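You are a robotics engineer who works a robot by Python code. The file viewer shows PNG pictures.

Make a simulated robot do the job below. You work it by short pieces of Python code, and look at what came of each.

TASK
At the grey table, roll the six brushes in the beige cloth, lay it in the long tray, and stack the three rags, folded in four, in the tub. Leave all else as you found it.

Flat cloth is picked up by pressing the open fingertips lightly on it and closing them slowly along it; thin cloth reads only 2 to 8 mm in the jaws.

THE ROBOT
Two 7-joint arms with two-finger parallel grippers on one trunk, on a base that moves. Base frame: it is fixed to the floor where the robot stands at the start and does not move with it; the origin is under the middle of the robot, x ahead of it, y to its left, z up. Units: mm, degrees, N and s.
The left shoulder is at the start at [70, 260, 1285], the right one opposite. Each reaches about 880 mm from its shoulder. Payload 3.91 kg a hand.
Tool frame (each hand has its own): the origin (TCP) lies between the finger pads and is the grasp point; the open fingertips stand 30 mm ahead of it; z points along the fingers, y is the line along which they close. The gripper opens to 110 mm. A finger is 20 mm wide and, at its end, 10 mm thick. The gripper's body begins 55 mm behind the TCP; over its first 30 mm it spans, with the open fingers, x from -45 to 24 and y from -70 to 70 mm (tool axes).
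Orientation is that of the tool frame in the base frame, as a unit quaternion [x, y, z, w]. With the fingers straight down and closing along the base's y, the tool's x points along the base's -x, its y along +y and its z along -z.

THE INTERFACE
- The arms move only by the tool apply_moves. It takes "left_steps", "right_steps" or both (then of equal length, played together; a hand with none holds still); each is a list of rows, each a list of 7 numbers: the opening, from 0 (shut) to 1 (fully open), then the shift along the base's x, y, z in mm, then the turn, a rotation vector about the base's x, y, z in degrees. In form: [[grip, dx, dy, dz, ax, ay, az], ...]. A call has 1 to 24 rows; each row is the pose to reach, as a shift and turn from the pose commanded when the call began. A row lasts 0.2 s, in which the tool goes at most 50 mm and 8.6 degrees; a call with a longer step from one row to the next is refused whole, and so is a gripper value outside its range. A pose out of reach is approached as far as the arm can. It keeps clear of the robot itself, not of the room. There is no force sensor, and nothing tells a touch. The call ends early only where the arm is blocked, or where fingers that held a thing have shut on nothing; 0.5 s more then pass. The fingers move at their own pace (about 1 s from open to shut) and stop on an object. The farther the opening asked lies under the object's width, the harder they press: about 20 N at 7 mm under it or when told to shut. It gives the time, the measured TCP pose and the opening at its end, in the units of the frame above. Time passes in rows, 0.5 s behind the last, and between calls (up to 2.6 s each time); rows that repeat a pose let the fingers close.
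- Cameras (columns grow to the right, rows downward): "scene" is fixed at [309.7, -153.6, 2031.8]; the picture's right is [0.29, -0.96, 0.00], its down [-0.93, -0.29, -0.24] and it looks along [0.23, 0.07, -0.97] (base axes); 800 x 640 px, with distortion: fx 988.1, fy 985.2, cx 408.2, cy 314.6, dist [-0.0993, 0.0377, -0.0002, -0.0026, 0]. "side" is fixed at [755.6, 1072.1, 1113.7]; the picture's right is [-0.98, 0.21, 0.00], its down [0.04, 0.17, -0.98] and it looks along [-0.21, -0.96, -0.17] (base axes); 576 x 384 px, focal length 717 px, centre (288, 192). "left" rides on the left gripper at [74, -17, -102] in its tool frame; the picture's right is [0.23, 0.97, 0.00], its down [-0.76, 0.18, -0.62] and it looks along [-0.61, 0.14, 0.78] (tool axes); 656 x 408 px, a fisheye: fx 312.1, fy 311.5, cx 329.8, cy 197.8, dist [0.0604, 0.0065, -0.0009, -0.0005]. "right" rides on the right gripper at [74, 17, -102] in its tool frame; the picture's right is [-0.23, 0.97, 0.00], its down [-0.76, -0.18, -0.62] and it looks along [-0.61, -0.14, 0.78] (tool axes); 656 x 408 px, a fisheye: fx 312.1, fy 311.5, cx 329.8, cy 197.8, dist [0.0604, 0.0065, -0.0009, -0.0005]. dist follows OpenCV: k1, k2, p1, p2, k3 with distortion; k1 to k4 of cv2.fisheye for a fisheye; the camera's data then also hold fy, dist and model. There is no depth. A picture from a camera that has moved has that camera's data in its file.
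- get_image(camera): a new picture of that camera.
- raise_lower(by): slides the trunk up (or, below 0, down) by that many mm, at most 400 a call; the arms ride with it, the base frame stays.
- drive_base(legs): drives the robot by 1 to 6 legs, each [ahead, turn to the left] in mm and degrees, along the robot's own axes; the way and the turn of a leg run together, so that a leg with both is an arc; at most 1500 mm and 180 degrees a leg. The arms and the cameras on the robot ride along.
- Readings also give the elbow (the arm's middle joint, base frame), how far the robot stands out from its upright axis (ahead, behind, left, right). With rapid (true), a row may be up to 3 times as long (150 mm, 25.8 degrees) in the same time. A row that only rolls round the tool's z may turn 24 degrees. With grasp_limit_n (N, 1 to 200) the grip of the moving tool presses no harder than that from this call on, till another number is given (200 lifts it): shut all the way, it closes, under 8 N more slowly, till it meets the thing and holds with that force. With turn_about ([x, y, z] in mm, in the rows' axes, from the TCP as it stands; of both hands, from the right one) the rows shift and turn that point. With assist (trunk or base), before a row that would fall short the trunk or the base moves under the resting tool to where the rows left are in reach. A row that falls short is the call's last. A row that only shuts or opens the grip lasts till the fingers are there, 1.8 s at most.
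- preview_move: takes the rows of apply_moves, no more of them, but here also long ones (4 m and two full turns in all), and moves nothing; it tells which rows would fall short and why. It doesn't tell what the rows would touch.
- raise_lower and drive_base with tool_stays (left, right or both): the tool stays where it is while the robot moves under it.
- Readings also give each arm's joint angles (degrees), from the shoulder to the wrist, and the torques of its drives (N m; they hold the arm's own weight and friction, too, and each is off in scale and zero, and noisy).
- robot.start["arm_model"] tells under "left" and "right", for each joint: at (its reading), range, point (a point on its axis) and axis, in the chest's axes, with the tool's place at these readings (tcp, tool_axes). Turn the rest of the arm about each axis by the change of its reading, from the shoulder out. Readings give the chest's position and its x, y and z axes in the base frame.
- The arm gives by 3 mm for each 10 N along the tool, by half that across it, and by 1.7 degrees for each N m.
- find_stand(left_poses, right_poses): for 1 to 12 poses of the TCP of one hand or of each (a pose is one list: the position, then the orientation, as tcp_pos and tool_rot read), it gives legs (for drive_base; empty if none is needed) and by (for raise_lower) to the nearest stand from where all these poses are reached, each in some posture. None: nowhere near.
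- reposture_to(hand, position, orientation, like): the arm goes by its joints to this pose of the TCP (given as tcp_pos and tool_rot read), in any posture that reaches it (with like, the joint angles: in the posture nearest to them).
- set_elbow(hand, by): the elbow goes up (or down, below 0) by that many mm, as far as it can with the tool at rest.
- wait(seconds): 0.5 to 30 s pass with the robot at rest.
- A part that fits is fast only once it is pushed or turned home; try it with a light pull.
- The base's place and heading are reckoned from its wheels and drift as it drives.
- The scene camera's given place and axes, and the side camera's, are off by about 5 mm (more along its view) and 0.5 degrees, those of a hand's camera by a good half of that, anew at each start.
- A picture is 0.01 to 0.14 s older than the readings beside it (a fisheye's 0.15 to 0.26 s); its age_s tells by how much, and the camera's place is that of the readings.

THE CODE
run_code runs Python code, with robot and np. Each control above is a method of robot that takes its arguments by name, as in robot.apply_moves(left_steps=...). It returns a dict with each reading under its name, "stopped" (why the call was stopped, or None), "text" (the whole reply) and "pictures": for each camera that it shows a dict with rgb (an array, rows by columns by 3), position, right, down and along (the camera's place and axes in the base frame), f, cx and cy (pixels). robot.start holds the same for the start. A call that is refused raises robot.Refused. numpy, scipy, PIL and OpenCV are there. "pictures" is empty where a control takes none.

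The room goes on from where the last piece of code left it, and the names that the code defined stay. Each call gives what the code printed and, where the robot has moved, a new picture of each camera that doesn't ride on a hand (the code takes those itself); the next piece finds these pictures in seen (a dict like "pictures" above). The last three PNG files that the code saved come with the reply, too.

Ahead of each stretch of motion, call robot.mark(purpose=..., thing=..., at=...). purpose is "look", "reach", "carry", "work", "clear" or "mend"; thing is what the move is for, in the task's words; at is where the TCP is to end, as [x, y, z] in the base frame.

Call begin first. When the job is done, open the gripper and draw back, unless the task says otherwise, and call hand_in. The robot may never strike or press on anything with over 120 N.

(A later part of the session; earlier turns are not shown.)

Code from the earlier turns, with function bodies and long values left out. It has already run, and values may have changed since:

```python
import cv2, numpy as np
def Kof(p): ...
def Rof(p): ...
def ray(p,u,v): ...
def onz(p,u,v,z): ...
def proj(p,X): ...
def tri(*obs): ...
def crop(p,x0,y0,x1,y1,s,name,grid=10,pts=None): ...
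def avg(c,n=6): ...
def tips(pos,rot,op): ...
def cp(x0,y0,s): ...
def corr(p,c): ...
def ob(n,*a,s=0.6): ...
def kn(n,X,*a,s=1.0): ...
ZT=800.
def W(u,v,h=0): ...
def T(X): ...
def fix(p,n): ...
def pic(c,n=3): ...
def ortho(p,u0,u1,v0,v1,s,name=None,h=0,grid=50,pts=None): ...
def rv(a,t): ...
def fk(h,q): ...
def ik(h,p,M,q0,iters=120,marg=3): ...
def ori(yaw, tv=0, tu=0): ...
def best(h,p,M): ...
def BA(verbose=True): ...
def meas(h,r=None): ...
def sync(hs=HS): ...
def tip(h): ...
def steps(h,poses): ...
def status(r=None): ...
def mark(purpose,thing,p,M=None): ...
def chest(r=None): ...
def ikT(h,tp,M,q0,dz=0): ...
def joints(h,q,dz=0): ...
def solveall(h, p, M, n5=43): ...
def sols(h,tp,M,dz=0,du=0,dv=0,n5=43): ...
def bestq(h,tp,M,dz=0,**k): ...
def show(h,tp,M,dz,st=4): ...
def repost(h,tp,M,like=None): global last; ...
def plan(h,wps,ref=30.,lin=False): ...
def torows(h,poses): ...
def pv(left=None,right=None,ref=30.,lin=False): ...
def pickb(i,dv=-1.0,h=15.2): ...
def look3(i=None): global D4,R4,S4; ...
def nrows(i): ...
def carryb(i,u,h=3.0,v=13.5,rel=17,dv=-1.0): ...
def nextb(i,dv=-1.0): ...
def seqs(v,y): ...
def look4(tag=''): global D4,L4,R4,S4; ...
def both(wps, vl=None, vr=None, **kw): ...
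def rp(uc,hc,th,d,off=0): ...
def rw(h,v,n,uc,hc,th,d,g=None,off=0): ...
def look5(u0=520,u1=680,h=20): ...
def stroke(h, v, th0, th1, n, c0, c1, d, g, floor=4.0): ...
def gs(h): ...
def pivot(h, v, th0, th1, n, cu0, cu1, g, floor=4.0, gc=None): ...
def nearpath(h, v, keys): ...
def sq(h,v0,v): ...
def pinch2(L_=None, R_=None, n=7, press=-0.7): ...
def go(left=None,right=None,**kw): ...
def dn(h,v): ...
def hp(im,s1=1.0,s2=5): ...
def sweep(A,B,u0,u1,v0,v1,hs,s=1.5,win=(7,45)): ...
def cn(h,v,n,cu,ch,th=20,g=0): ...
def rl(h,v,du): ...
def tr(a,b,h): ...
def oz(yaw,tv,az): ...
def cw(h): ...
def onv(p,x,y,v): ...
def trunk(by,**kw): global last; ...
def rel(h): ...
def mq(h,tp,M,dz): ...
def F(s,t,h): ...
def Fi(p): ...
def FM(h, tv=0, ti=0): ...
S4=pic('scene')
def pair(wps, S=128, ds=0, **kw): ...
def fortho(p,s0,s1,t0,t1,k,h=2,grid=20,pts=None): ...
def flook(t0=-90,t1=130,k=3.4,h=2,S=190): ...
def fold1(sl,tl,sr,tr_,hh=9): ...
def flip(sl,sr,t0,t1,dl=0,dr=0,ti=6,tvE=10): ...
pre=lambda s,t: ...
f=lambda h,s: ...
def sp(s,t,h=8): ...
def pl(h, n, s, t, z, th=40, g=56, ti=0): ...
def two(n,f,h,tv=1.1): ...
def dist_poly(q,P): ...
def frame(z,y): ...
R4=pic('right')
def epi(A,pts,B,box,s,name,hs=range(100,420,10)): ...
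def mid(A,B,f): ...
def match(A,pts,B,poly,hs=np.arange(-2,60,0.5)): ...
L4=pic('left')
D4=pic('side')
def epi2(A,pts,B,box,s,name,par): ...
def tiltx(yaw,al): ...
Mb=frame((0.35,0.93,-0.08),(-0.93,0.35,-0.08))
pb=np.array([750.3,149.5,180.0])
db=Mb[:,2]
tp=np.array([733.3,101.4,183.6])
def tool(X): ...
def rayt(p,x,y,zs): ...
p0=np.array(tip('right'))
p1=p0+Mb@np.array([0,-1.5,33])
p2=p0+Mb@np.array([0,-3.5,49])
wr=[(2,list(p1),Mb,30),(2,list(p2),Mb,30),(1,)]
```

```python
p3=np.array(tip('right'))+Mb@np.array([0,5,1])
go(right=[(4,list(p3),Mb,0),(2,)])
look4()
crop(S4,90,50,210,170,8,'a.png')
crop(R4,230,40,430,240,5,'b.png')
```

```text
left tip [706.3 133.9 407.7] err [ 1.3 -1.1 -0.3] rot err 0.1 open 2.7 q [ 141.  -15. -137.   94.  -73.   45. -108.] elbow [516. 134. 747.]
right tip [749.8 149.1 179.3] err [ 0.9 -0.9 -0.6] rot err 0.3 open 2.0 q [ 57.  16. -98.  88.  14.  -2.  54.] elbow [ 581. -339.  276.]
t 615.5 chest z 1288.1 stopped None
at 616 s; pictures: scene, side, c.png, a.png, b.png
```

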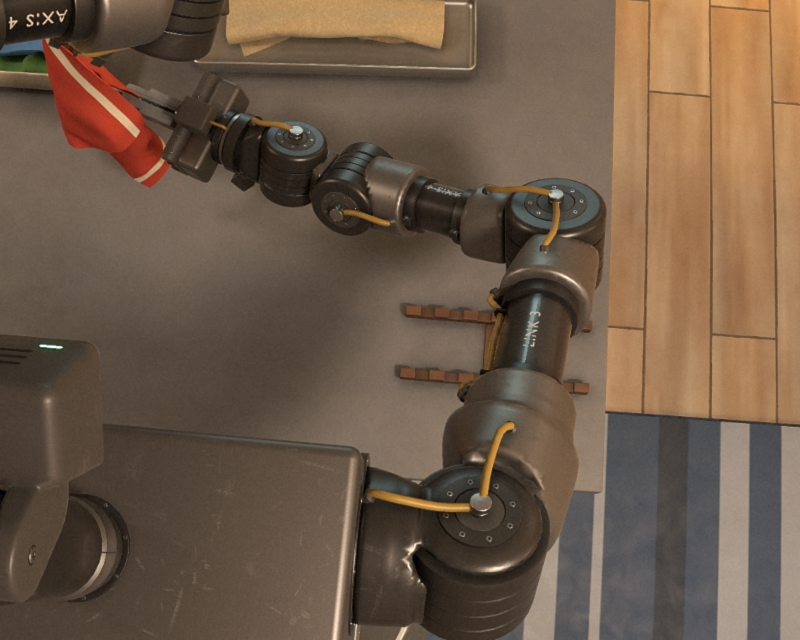

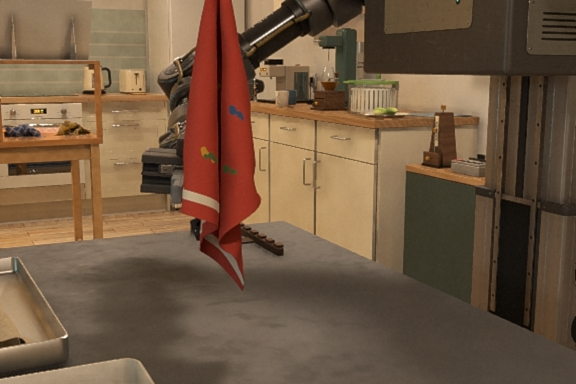

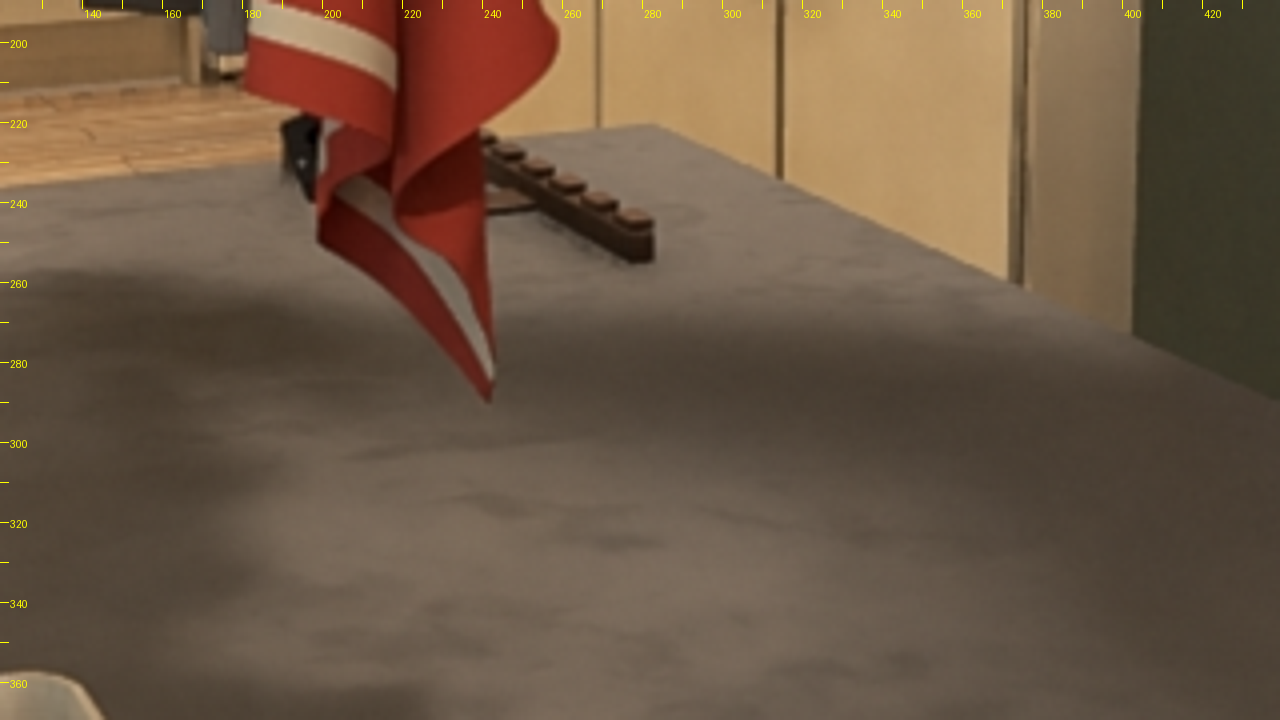

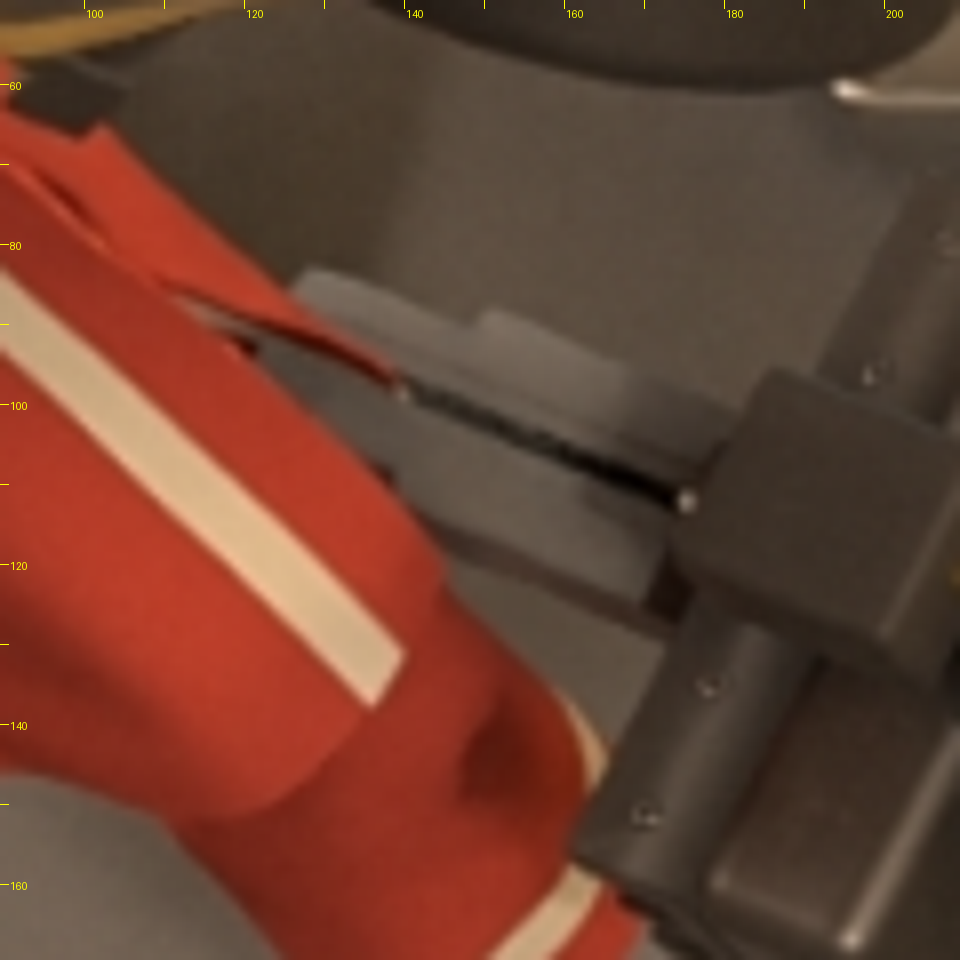

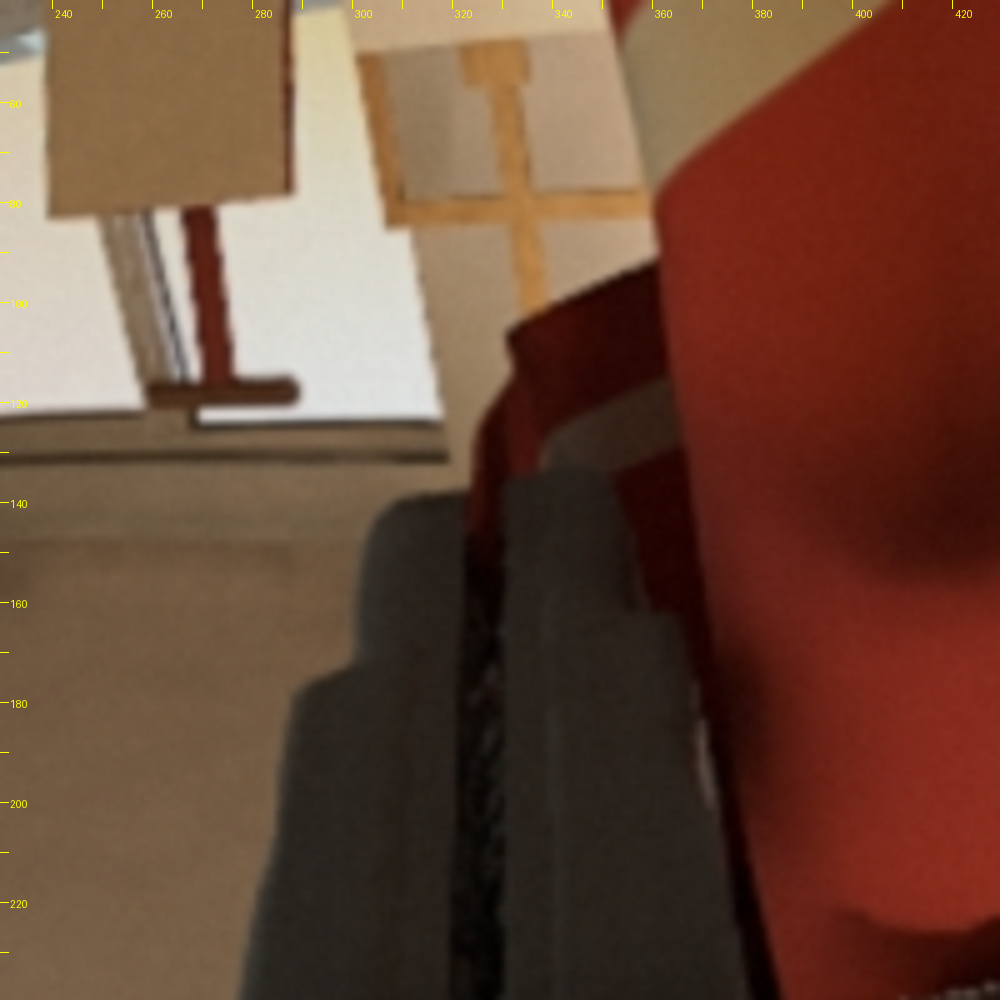

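```python
ML=tiltx(-270,85)
wl=[(8,[706,130,390],tiltx(-274,25),0),(8,[705,124,325],ML,0),(2,[705,124,298],ML,0)]
wr=[(8,[732,-15,238],mid(Mb,ori(90),0.5),0),(8,[705,-112,322],ori(90),0),(2,[705,-112,297],ori(90),0)]
print(pv(wl,wr))
MLf=frame((0.18,-0.81,-0.54),np.cross((0.18,-0.81,-0.54),(0.81,-0.18,0.54)))
print(np.round(MLf,2))
def pvlong(h,wps):
    # preview with long rows
    return pv(wps,None) if h=='left' else pv(None,wps)
pvlong('left',[(2,[706,130,390],tiltx(-274,25),0),(2,[705,124,298],ML,0),(3,[535,126,132],ML,0),(3,[610,122,85],mid(ML,MLf,0.5),0),(3,[668,122,30],MLf,0),(2,[665,160,55],MLf,20)])
pvlong('right',[(2,[732,-15,238],mid(Mb,ori(90),0.5),0),(2,[705,-112,297],ori(90),0),(3,[535,-110,132],ori(90),0),(3,[612,-105,85],ori(90,-22),0),(3,[677,-103,14],ori(90,-40),0),(2,[700,-103,38],ori(90,-36),14)])
```

```text
left 18 rows; max step 14.5 mm 7.5 deg
right 18 rows; max step 25.8 mm 5.4 deg
every row is in reach
True
[[ 0.8 -0.6  0.2]
 [-0.2 -0.6 -0.8]
 [ 0.6  0.6 -0.6]]
left 15 rows; max step 103.4 mm 30.1 deg
every row is in reach
right 15 rows; max step 107.0 mm 21.7 deg
right hand would fall short: row 13, 14, 15 (row 13: joint 3 at its end (1 is at the shoulder); short by 11.0 mm and 2.0 degrees; the last pose is in reach with the trunk moved by -100.0 mm; with assist the robot looks for a place from which the rows are in reach)
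at 616 s; pictures: scene, side
```

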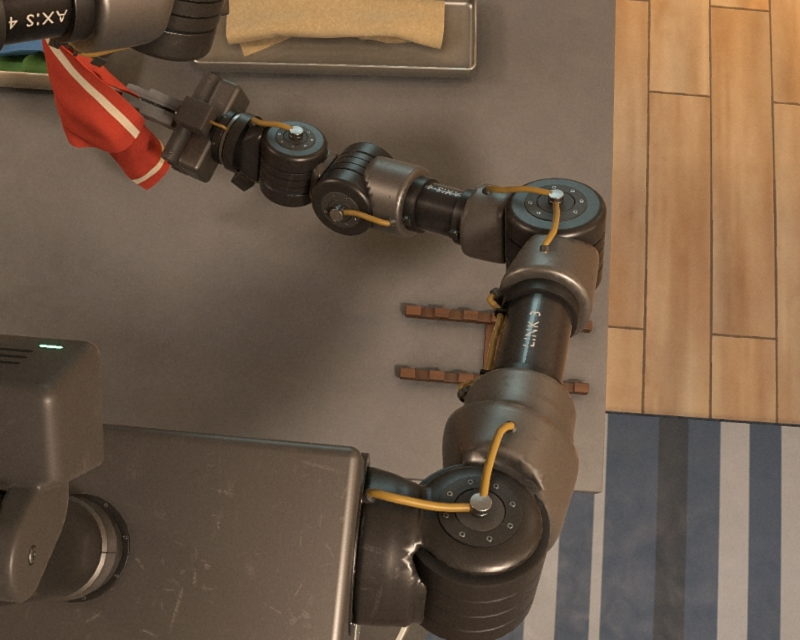

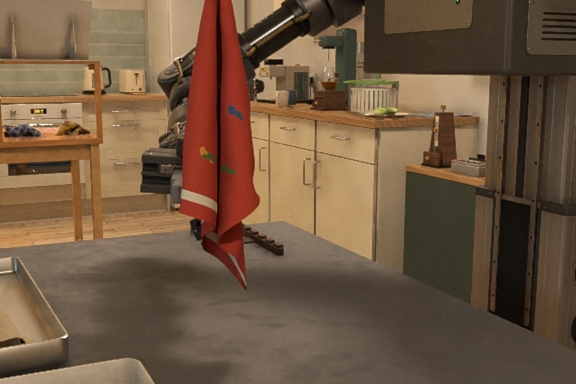

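```python
if pv(wl,wr):
    mark('work','red rag',[705,124,298],ML)
    go(left=wl,right=wr)
    robot.wait(seconds=2)
    look4()
    crop(S4,40,0,400,240,3,'a.png')
    crop(D4,120,20,300,340,3,'c.png')
```

```text
left 18 rows; max step 14.5 mm 7.5 deg
right 18 rows; max step 25.8 mm 5.4 deg
every row is in reach
left tip [706.6 123.8 298.3] err [ 1.6 -0.2  0.3] rot err 0.2 open 2.7 q [  81.   55. -110.  104.    8.   40. -109.] elbow [509. 548. 436.]
right tip [ 705.5 -113.6  296.1] err [ 0.5 -1.6 -0.9] rot err 0.4 open 2.0 q [ 120.   13. -115.  103.  -66.   24.   89.] elbow [ 604. -325.  655.]
t 621.0 chest z 1287.8 stopped None
at 623 s; pictures: scene, side, b.png, a.png, c.png
```

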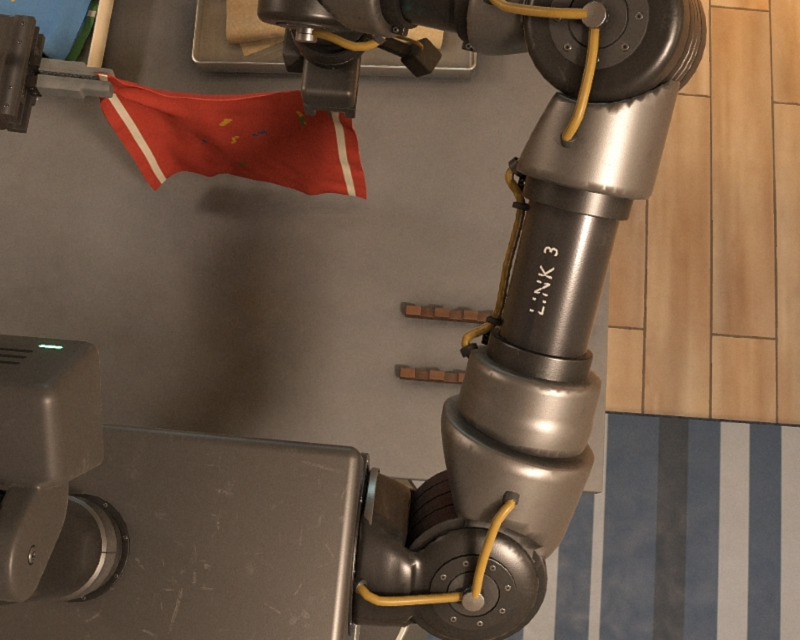

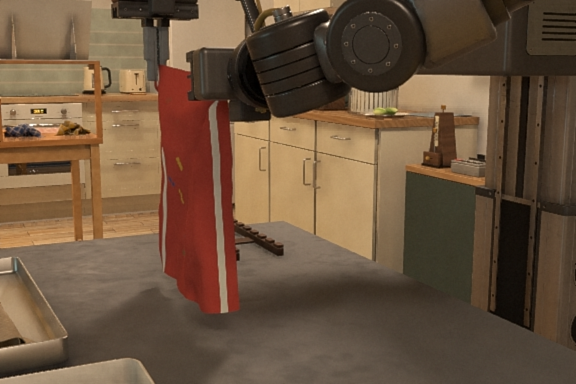

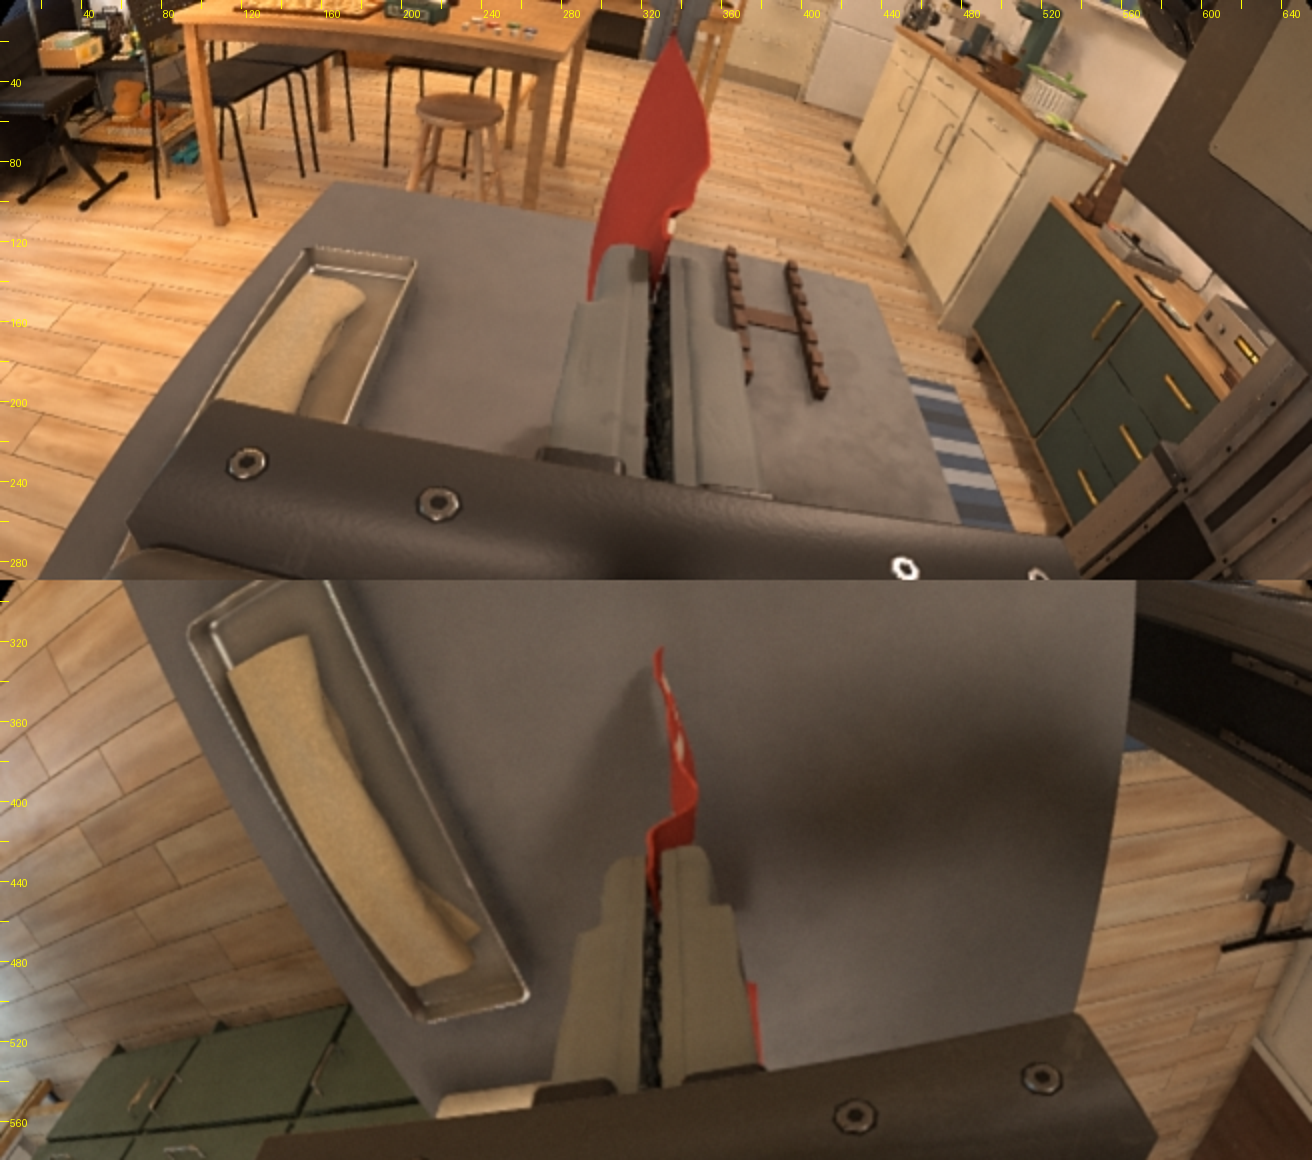

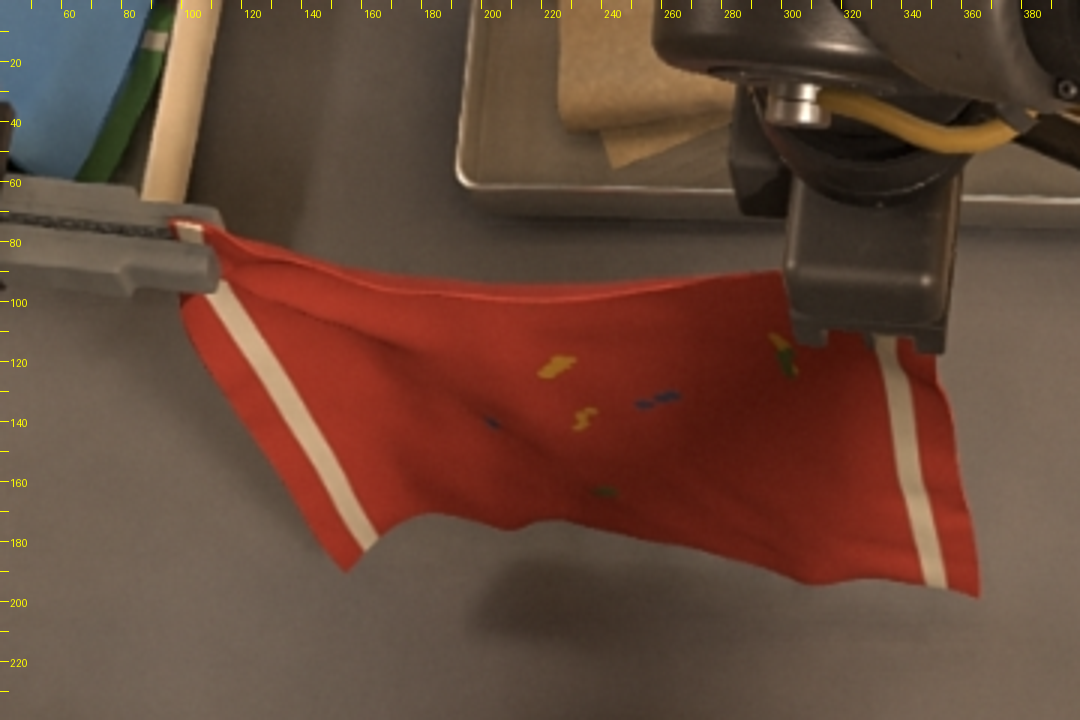

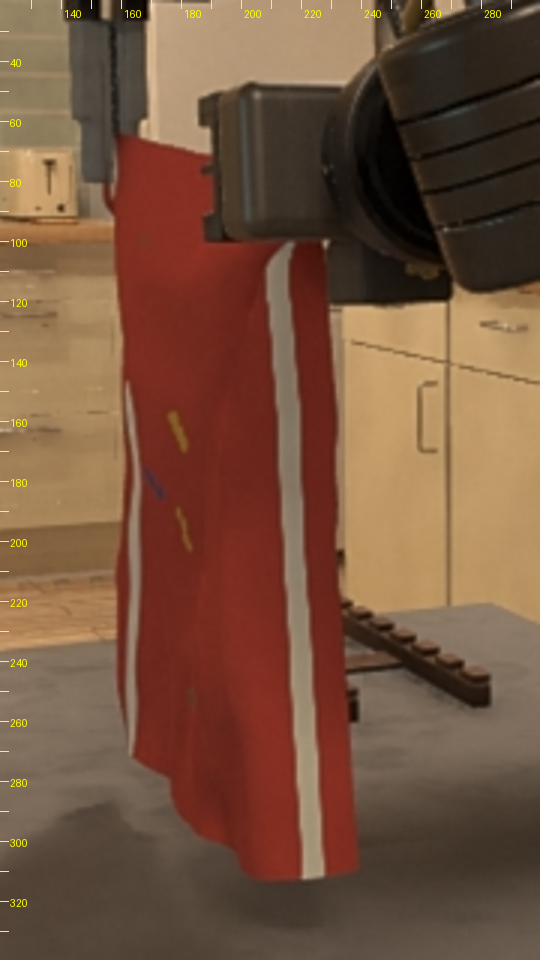

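```python
crop(S4,70,55,140,125,13,'a.png')
crop(L4,295,90,365,170,11,'b.png')
for nm,a in [('LB',((S4,154.5,190.5),(D4,238.5,309.5))),('LB stripe',((S4,163,180.5),(D4,223.5,312))),('RB',((S4,366,199),(R4,329,34))),('RB stripe',((S4,351.5,195.5),(D4,163,271)))]:
    X,e=tri(*a); print(nm,np.round(T(X),1),e)
X,e=tri((S4,102.5,74),(L4,335.5,110)); print('stripe top',np.round(T(X),1),e)
crop(D4,135,40,185,110,12,'c.png')
```

```text
LB [685.9 139.4  37.5] [0.1 0.1]
LB stripe [701.5 131.4  34.3] [0.1 0.1]
RB [ 702.5 -128.6   21.8] [0.4 0.4]
RB stripe [ 706.8 -110.    20.2] [0.7 0.7]
stripe top [706.1 126.6 318.3] [0.8 0.8]
at 623 s; pictures: a.png, b.png, c.png
```

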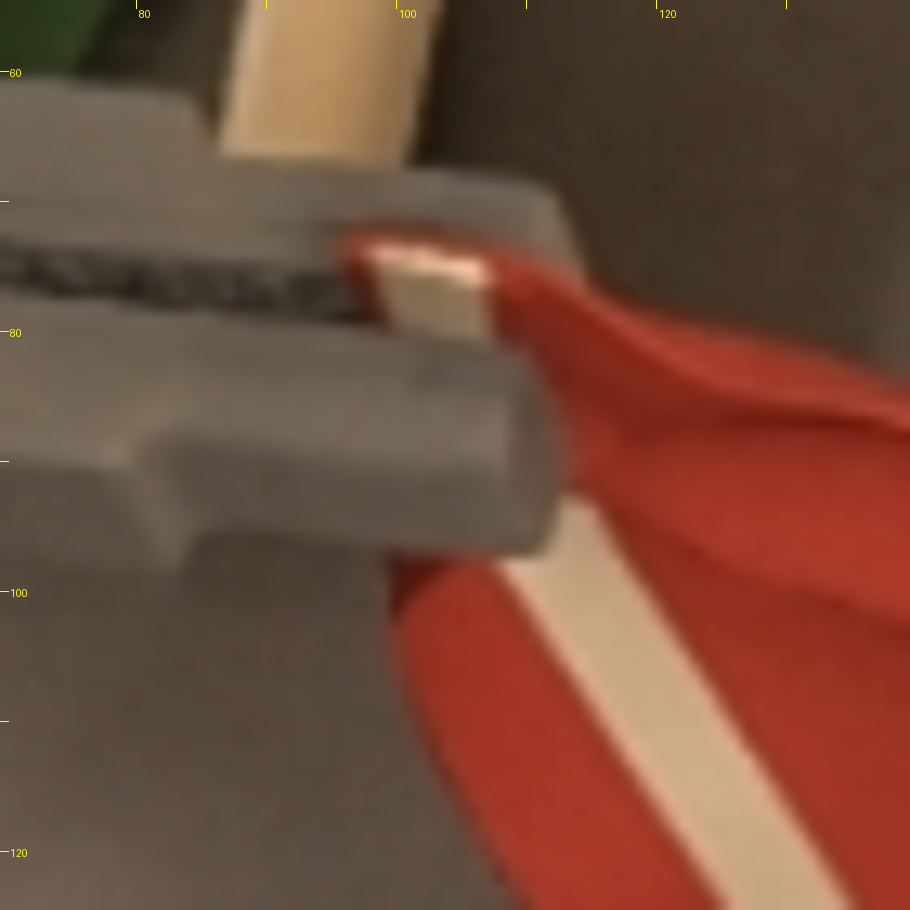

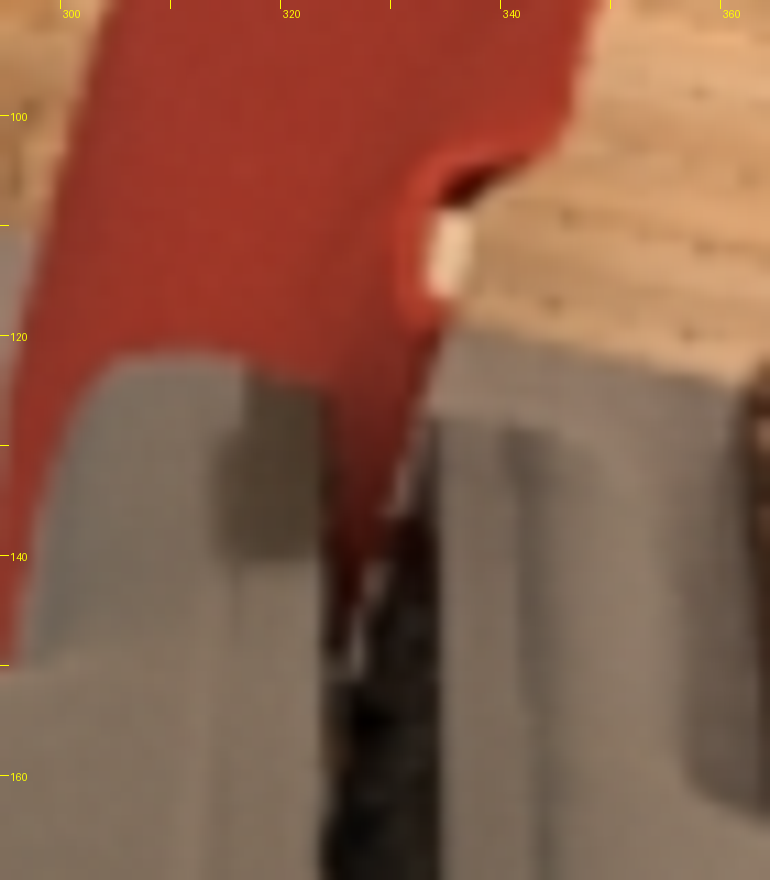

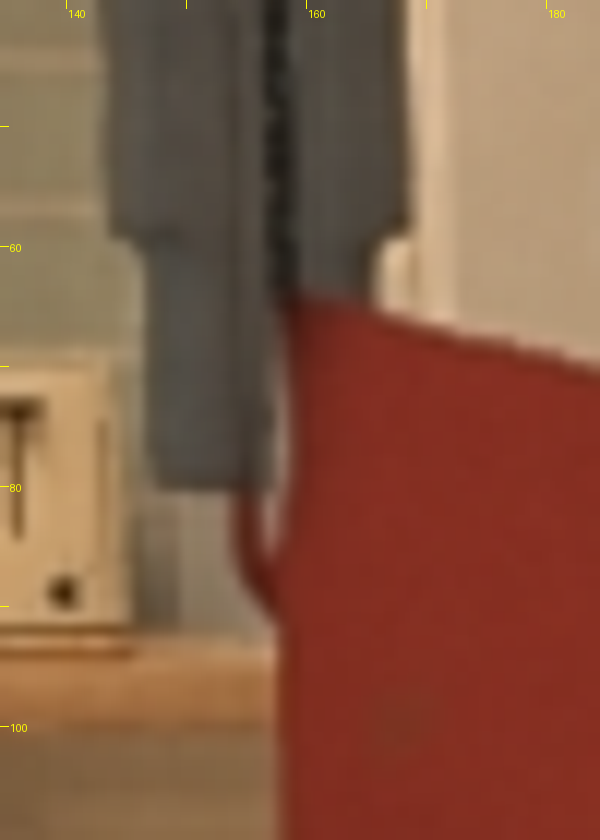

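```python
P=[(2,700,266,4),(3,668,257,-4),(2,638,238,-10),(3,592,196,-12),(4,532,132,-12)]
wr=[(n,[u,-112+dv,h],ori(90),0) for n,u,h,dv in P]
wl=[(n,[u,124+dv,h-6],tiltx(-270,a),0) for (n,u,h,dv),a in zip(P,(85,83,80,76,72))]
ok=pv(wl,wr)
for tv,tu in ((-30,0),(-25,0),(-35,12),(-40,15)):
    print(tv,tu); pv(None,[(3,[535,-120,132],ori(90),0),(3,[612,-115,70],ori(90,tv*0.6,tu*0.5),0),(3,[680,-112,13],ori(90,tv,tu),0),(2,[698,-112,38],ori(90,tv,tu),14)])
if ok:
    mark('work','red rag',[532,112,126],tiltx(-270,72))
    go(left=wl,right=wr)
    look4()
    ortho(S4,480,760,-200,200,3,'a.png',2,20)
```

```text
left 14 rows; max step 24.2 mm 1.5 deg
right 14 rows; max step 22.5 mm 0.0 deg
every row is in reach
-30 0
right 11 rows; max step 111.0 mm 6.0 deg
every row is in reach
-25 0
right 11 rows; max step 111.0 mm 5.0 deg
every row is in reach
-35 12
right 11 rows; max step 111.0 mm 7.3 deg
every row is in reach
-40 15
right 11 rows; max step 111.0 mm 8.4 deg
every row is in reach
left tip [533.1 111.4 125.9] err [ 1.1 -0.6 -0.1] rot err 0.6 open 2.7 q [  66.   58. -122.  121.    5.   16. -138.] elbow [469. 561. 375.]
right tip [ 532.3 -126.   131.4] err [ 0.3 -2.  -0.6] rot err 0.4 open 2.0 q [ 100.    9. -120.  136.  -63.  -12.  120.] elbow [ 646. -299.  532.]
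t 626.2 chest z 1287.3 stopped None
at 626 s; pictures: scene, side, c.png, b.png, a.png
```

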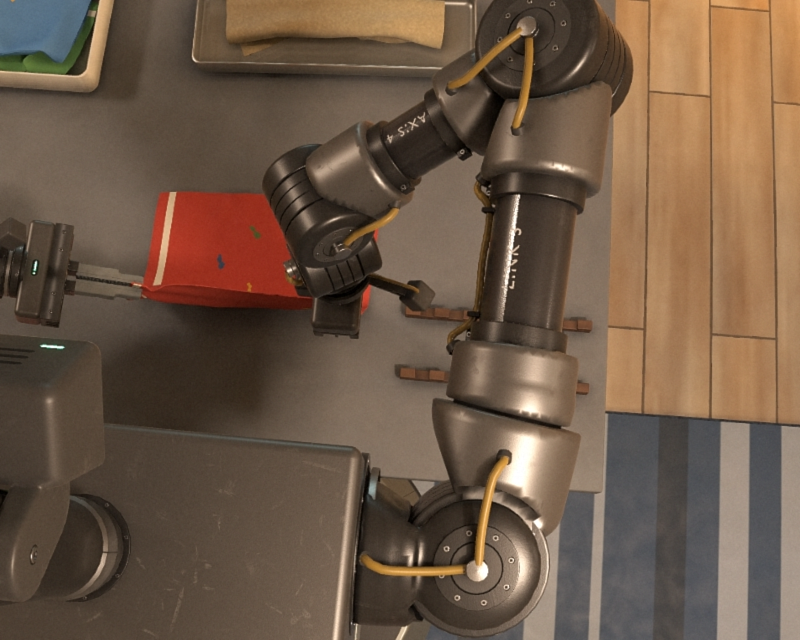

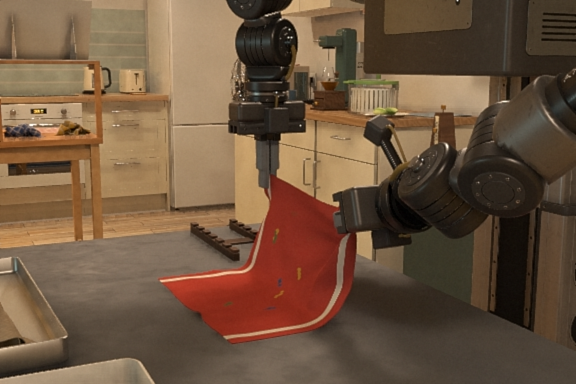

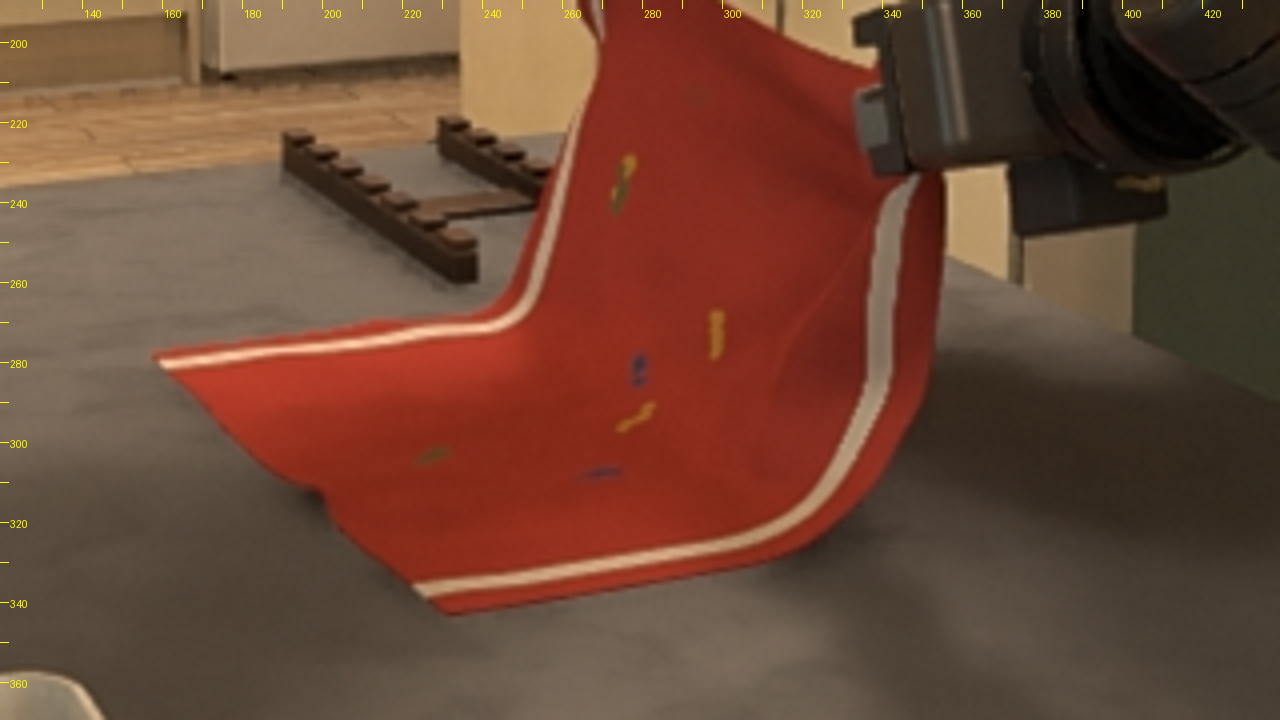

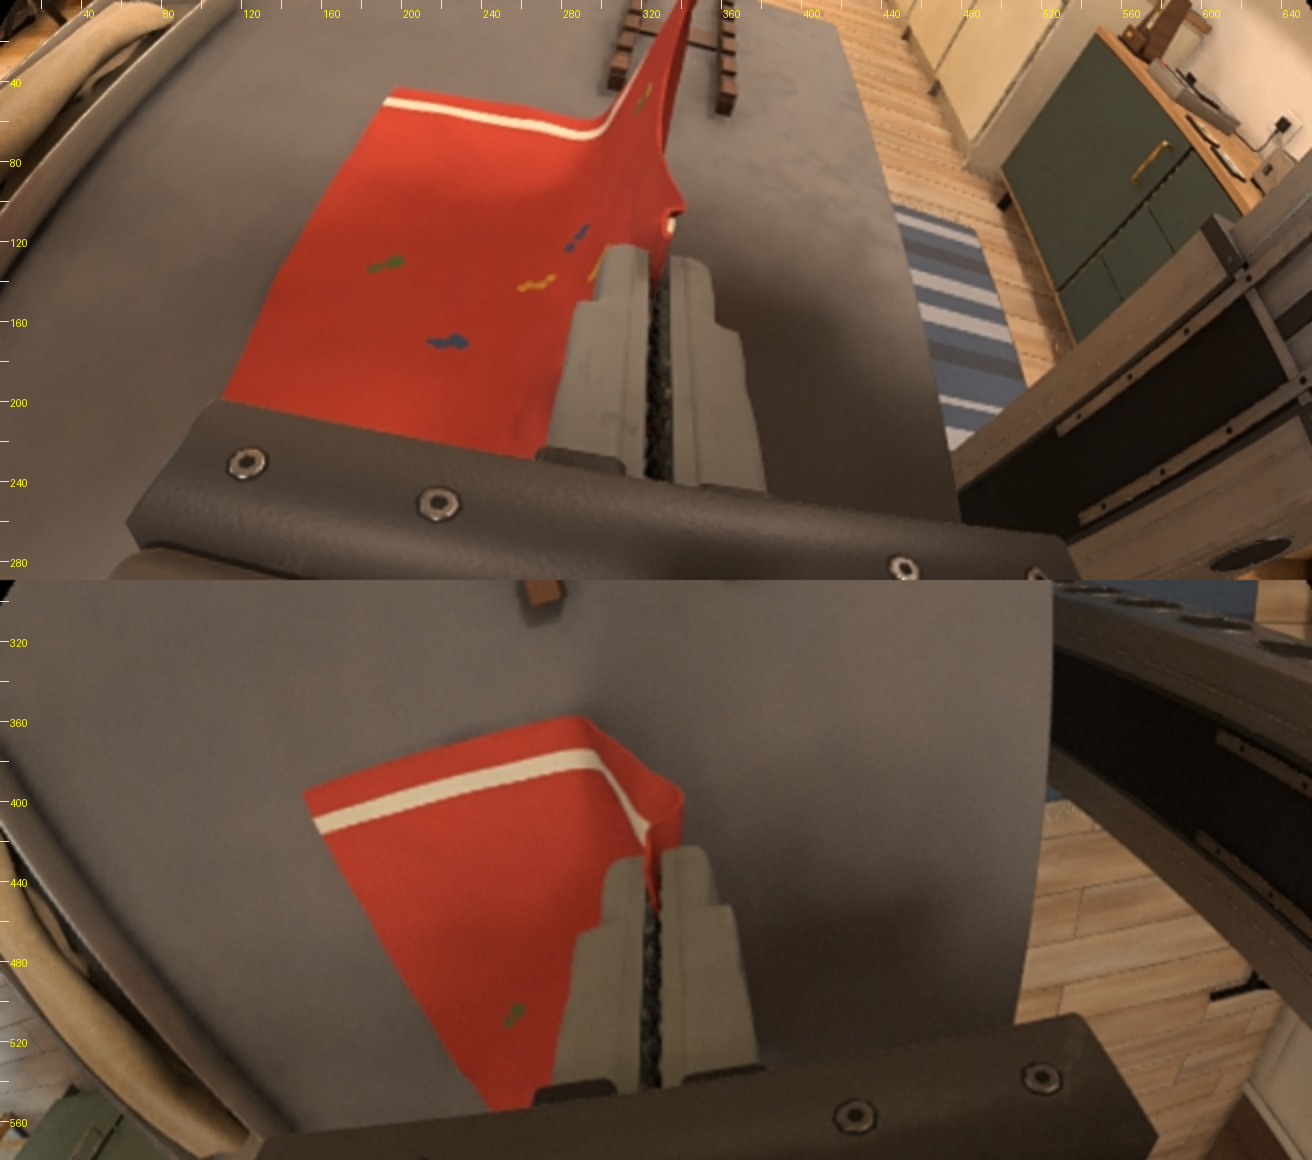

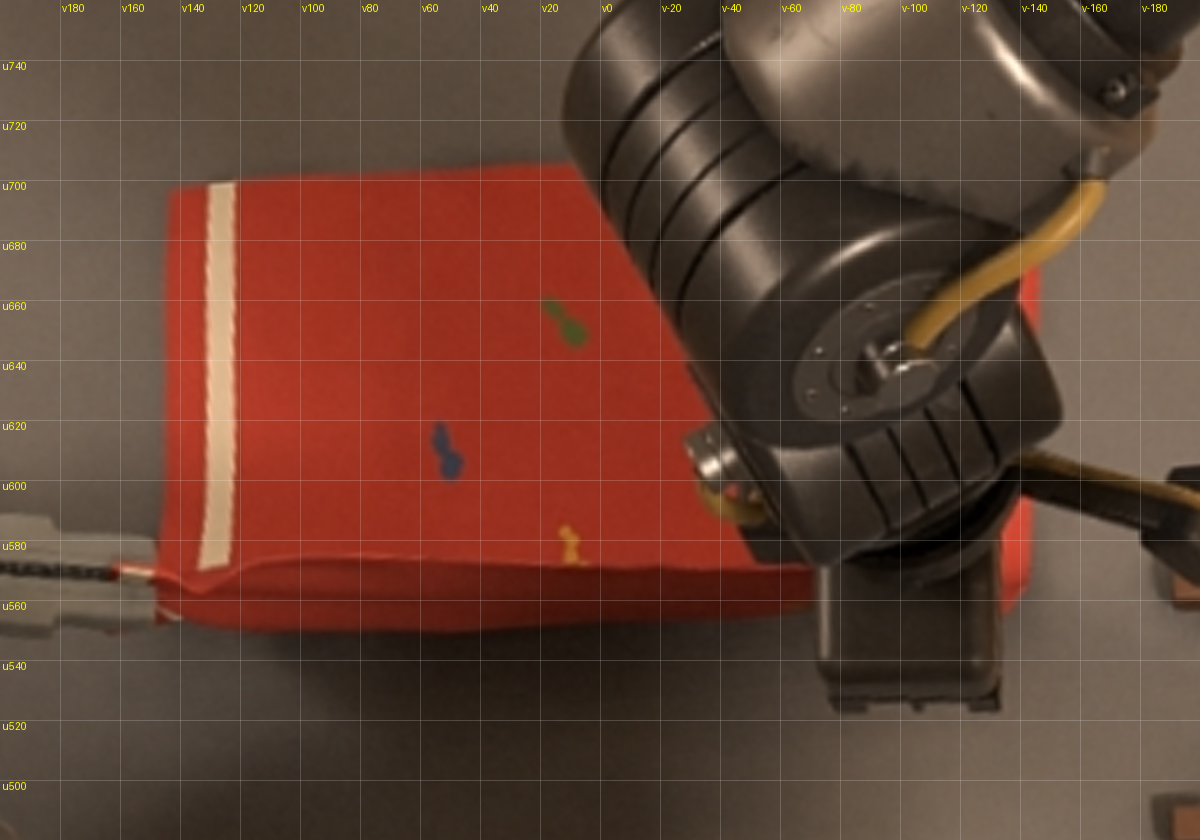

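```python
print('far right',np.round(T(onz(R4,151,106,ZT+1.5)),1),np.round(T(onz(D4,157,278,ZT+1.5)),1),np.round(T(onz(L4,196,43,ZT+1.5)),1),'right edge at fold',np.round(T(onz(R4,285,68,ZT+2)),1))
MLf=frame((0.116,-0.754,-0.646),(-0.58,-0.58,0.572)); ML0=tiltx(-270,72)
wl=[(3,[570,109,113],mid(ML0,MLf,0.2),0),(3,[608,105,79],mid(ML0,MLf,0.5),0),(3,[640,100,48],mid(ML0,MLf,0.8),0),(2,[657,97.5,31],mid(ML0,MLf,0.95),0),(2,[667,96.5,20],MLf,0)]
wr=[(3,[575,-126,120],ori(90,-9,3),0),(3,[615,-127,84],ori(90,-19,6),0),(3,[650,-128,49],ori(90,-28,9),0),(2,[669,-128.5,28],ori(90,-34,11),0),(2,[681,-128.5,14],ori(90,-36,12),0)]
if pv(wl,wr):
    mark('work','red rag',[667,96.5,20],MLf)
    go(left=wl,right=wr)
    look4()
    ortho(S4,480,760,-200,200,3,'a.png',3,20)
    crop(D4,140,240,370,370,6,'c.png')
```

```text
far right [ 703.5 -147.3    1.5] [ 708.8 -141.2    1.5] [ 706.3 -145.8    1.5] right edge at fold [ 567.2 -143.6    2. ]
left 13 rows; max step 17.0 mm 5.8 deg
right 13 rows; max step 20.5 mm 3.5 deg
every row is in reach
left tip [668.1  96.6  20.2] err [1.1 0.1 0.2] rot err 0.6 open 2.7 q [  68.   41. -116.  100.   -9.    3.  -76.] elbow [547. 482. 354.]
right tip [ 681.7 -130.3   13. ] err [ 0.7 -1.8 -1. ] rot err 0.2 open 2.0 q [  81.    2. -137.   52.  -55.   56.   59.] elbow [ 641. -258.  399.]
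t 630.4 chest z 1288.2 stopped None
at 630 s; pictures: scene, side, b.png, a.png, c.png
```

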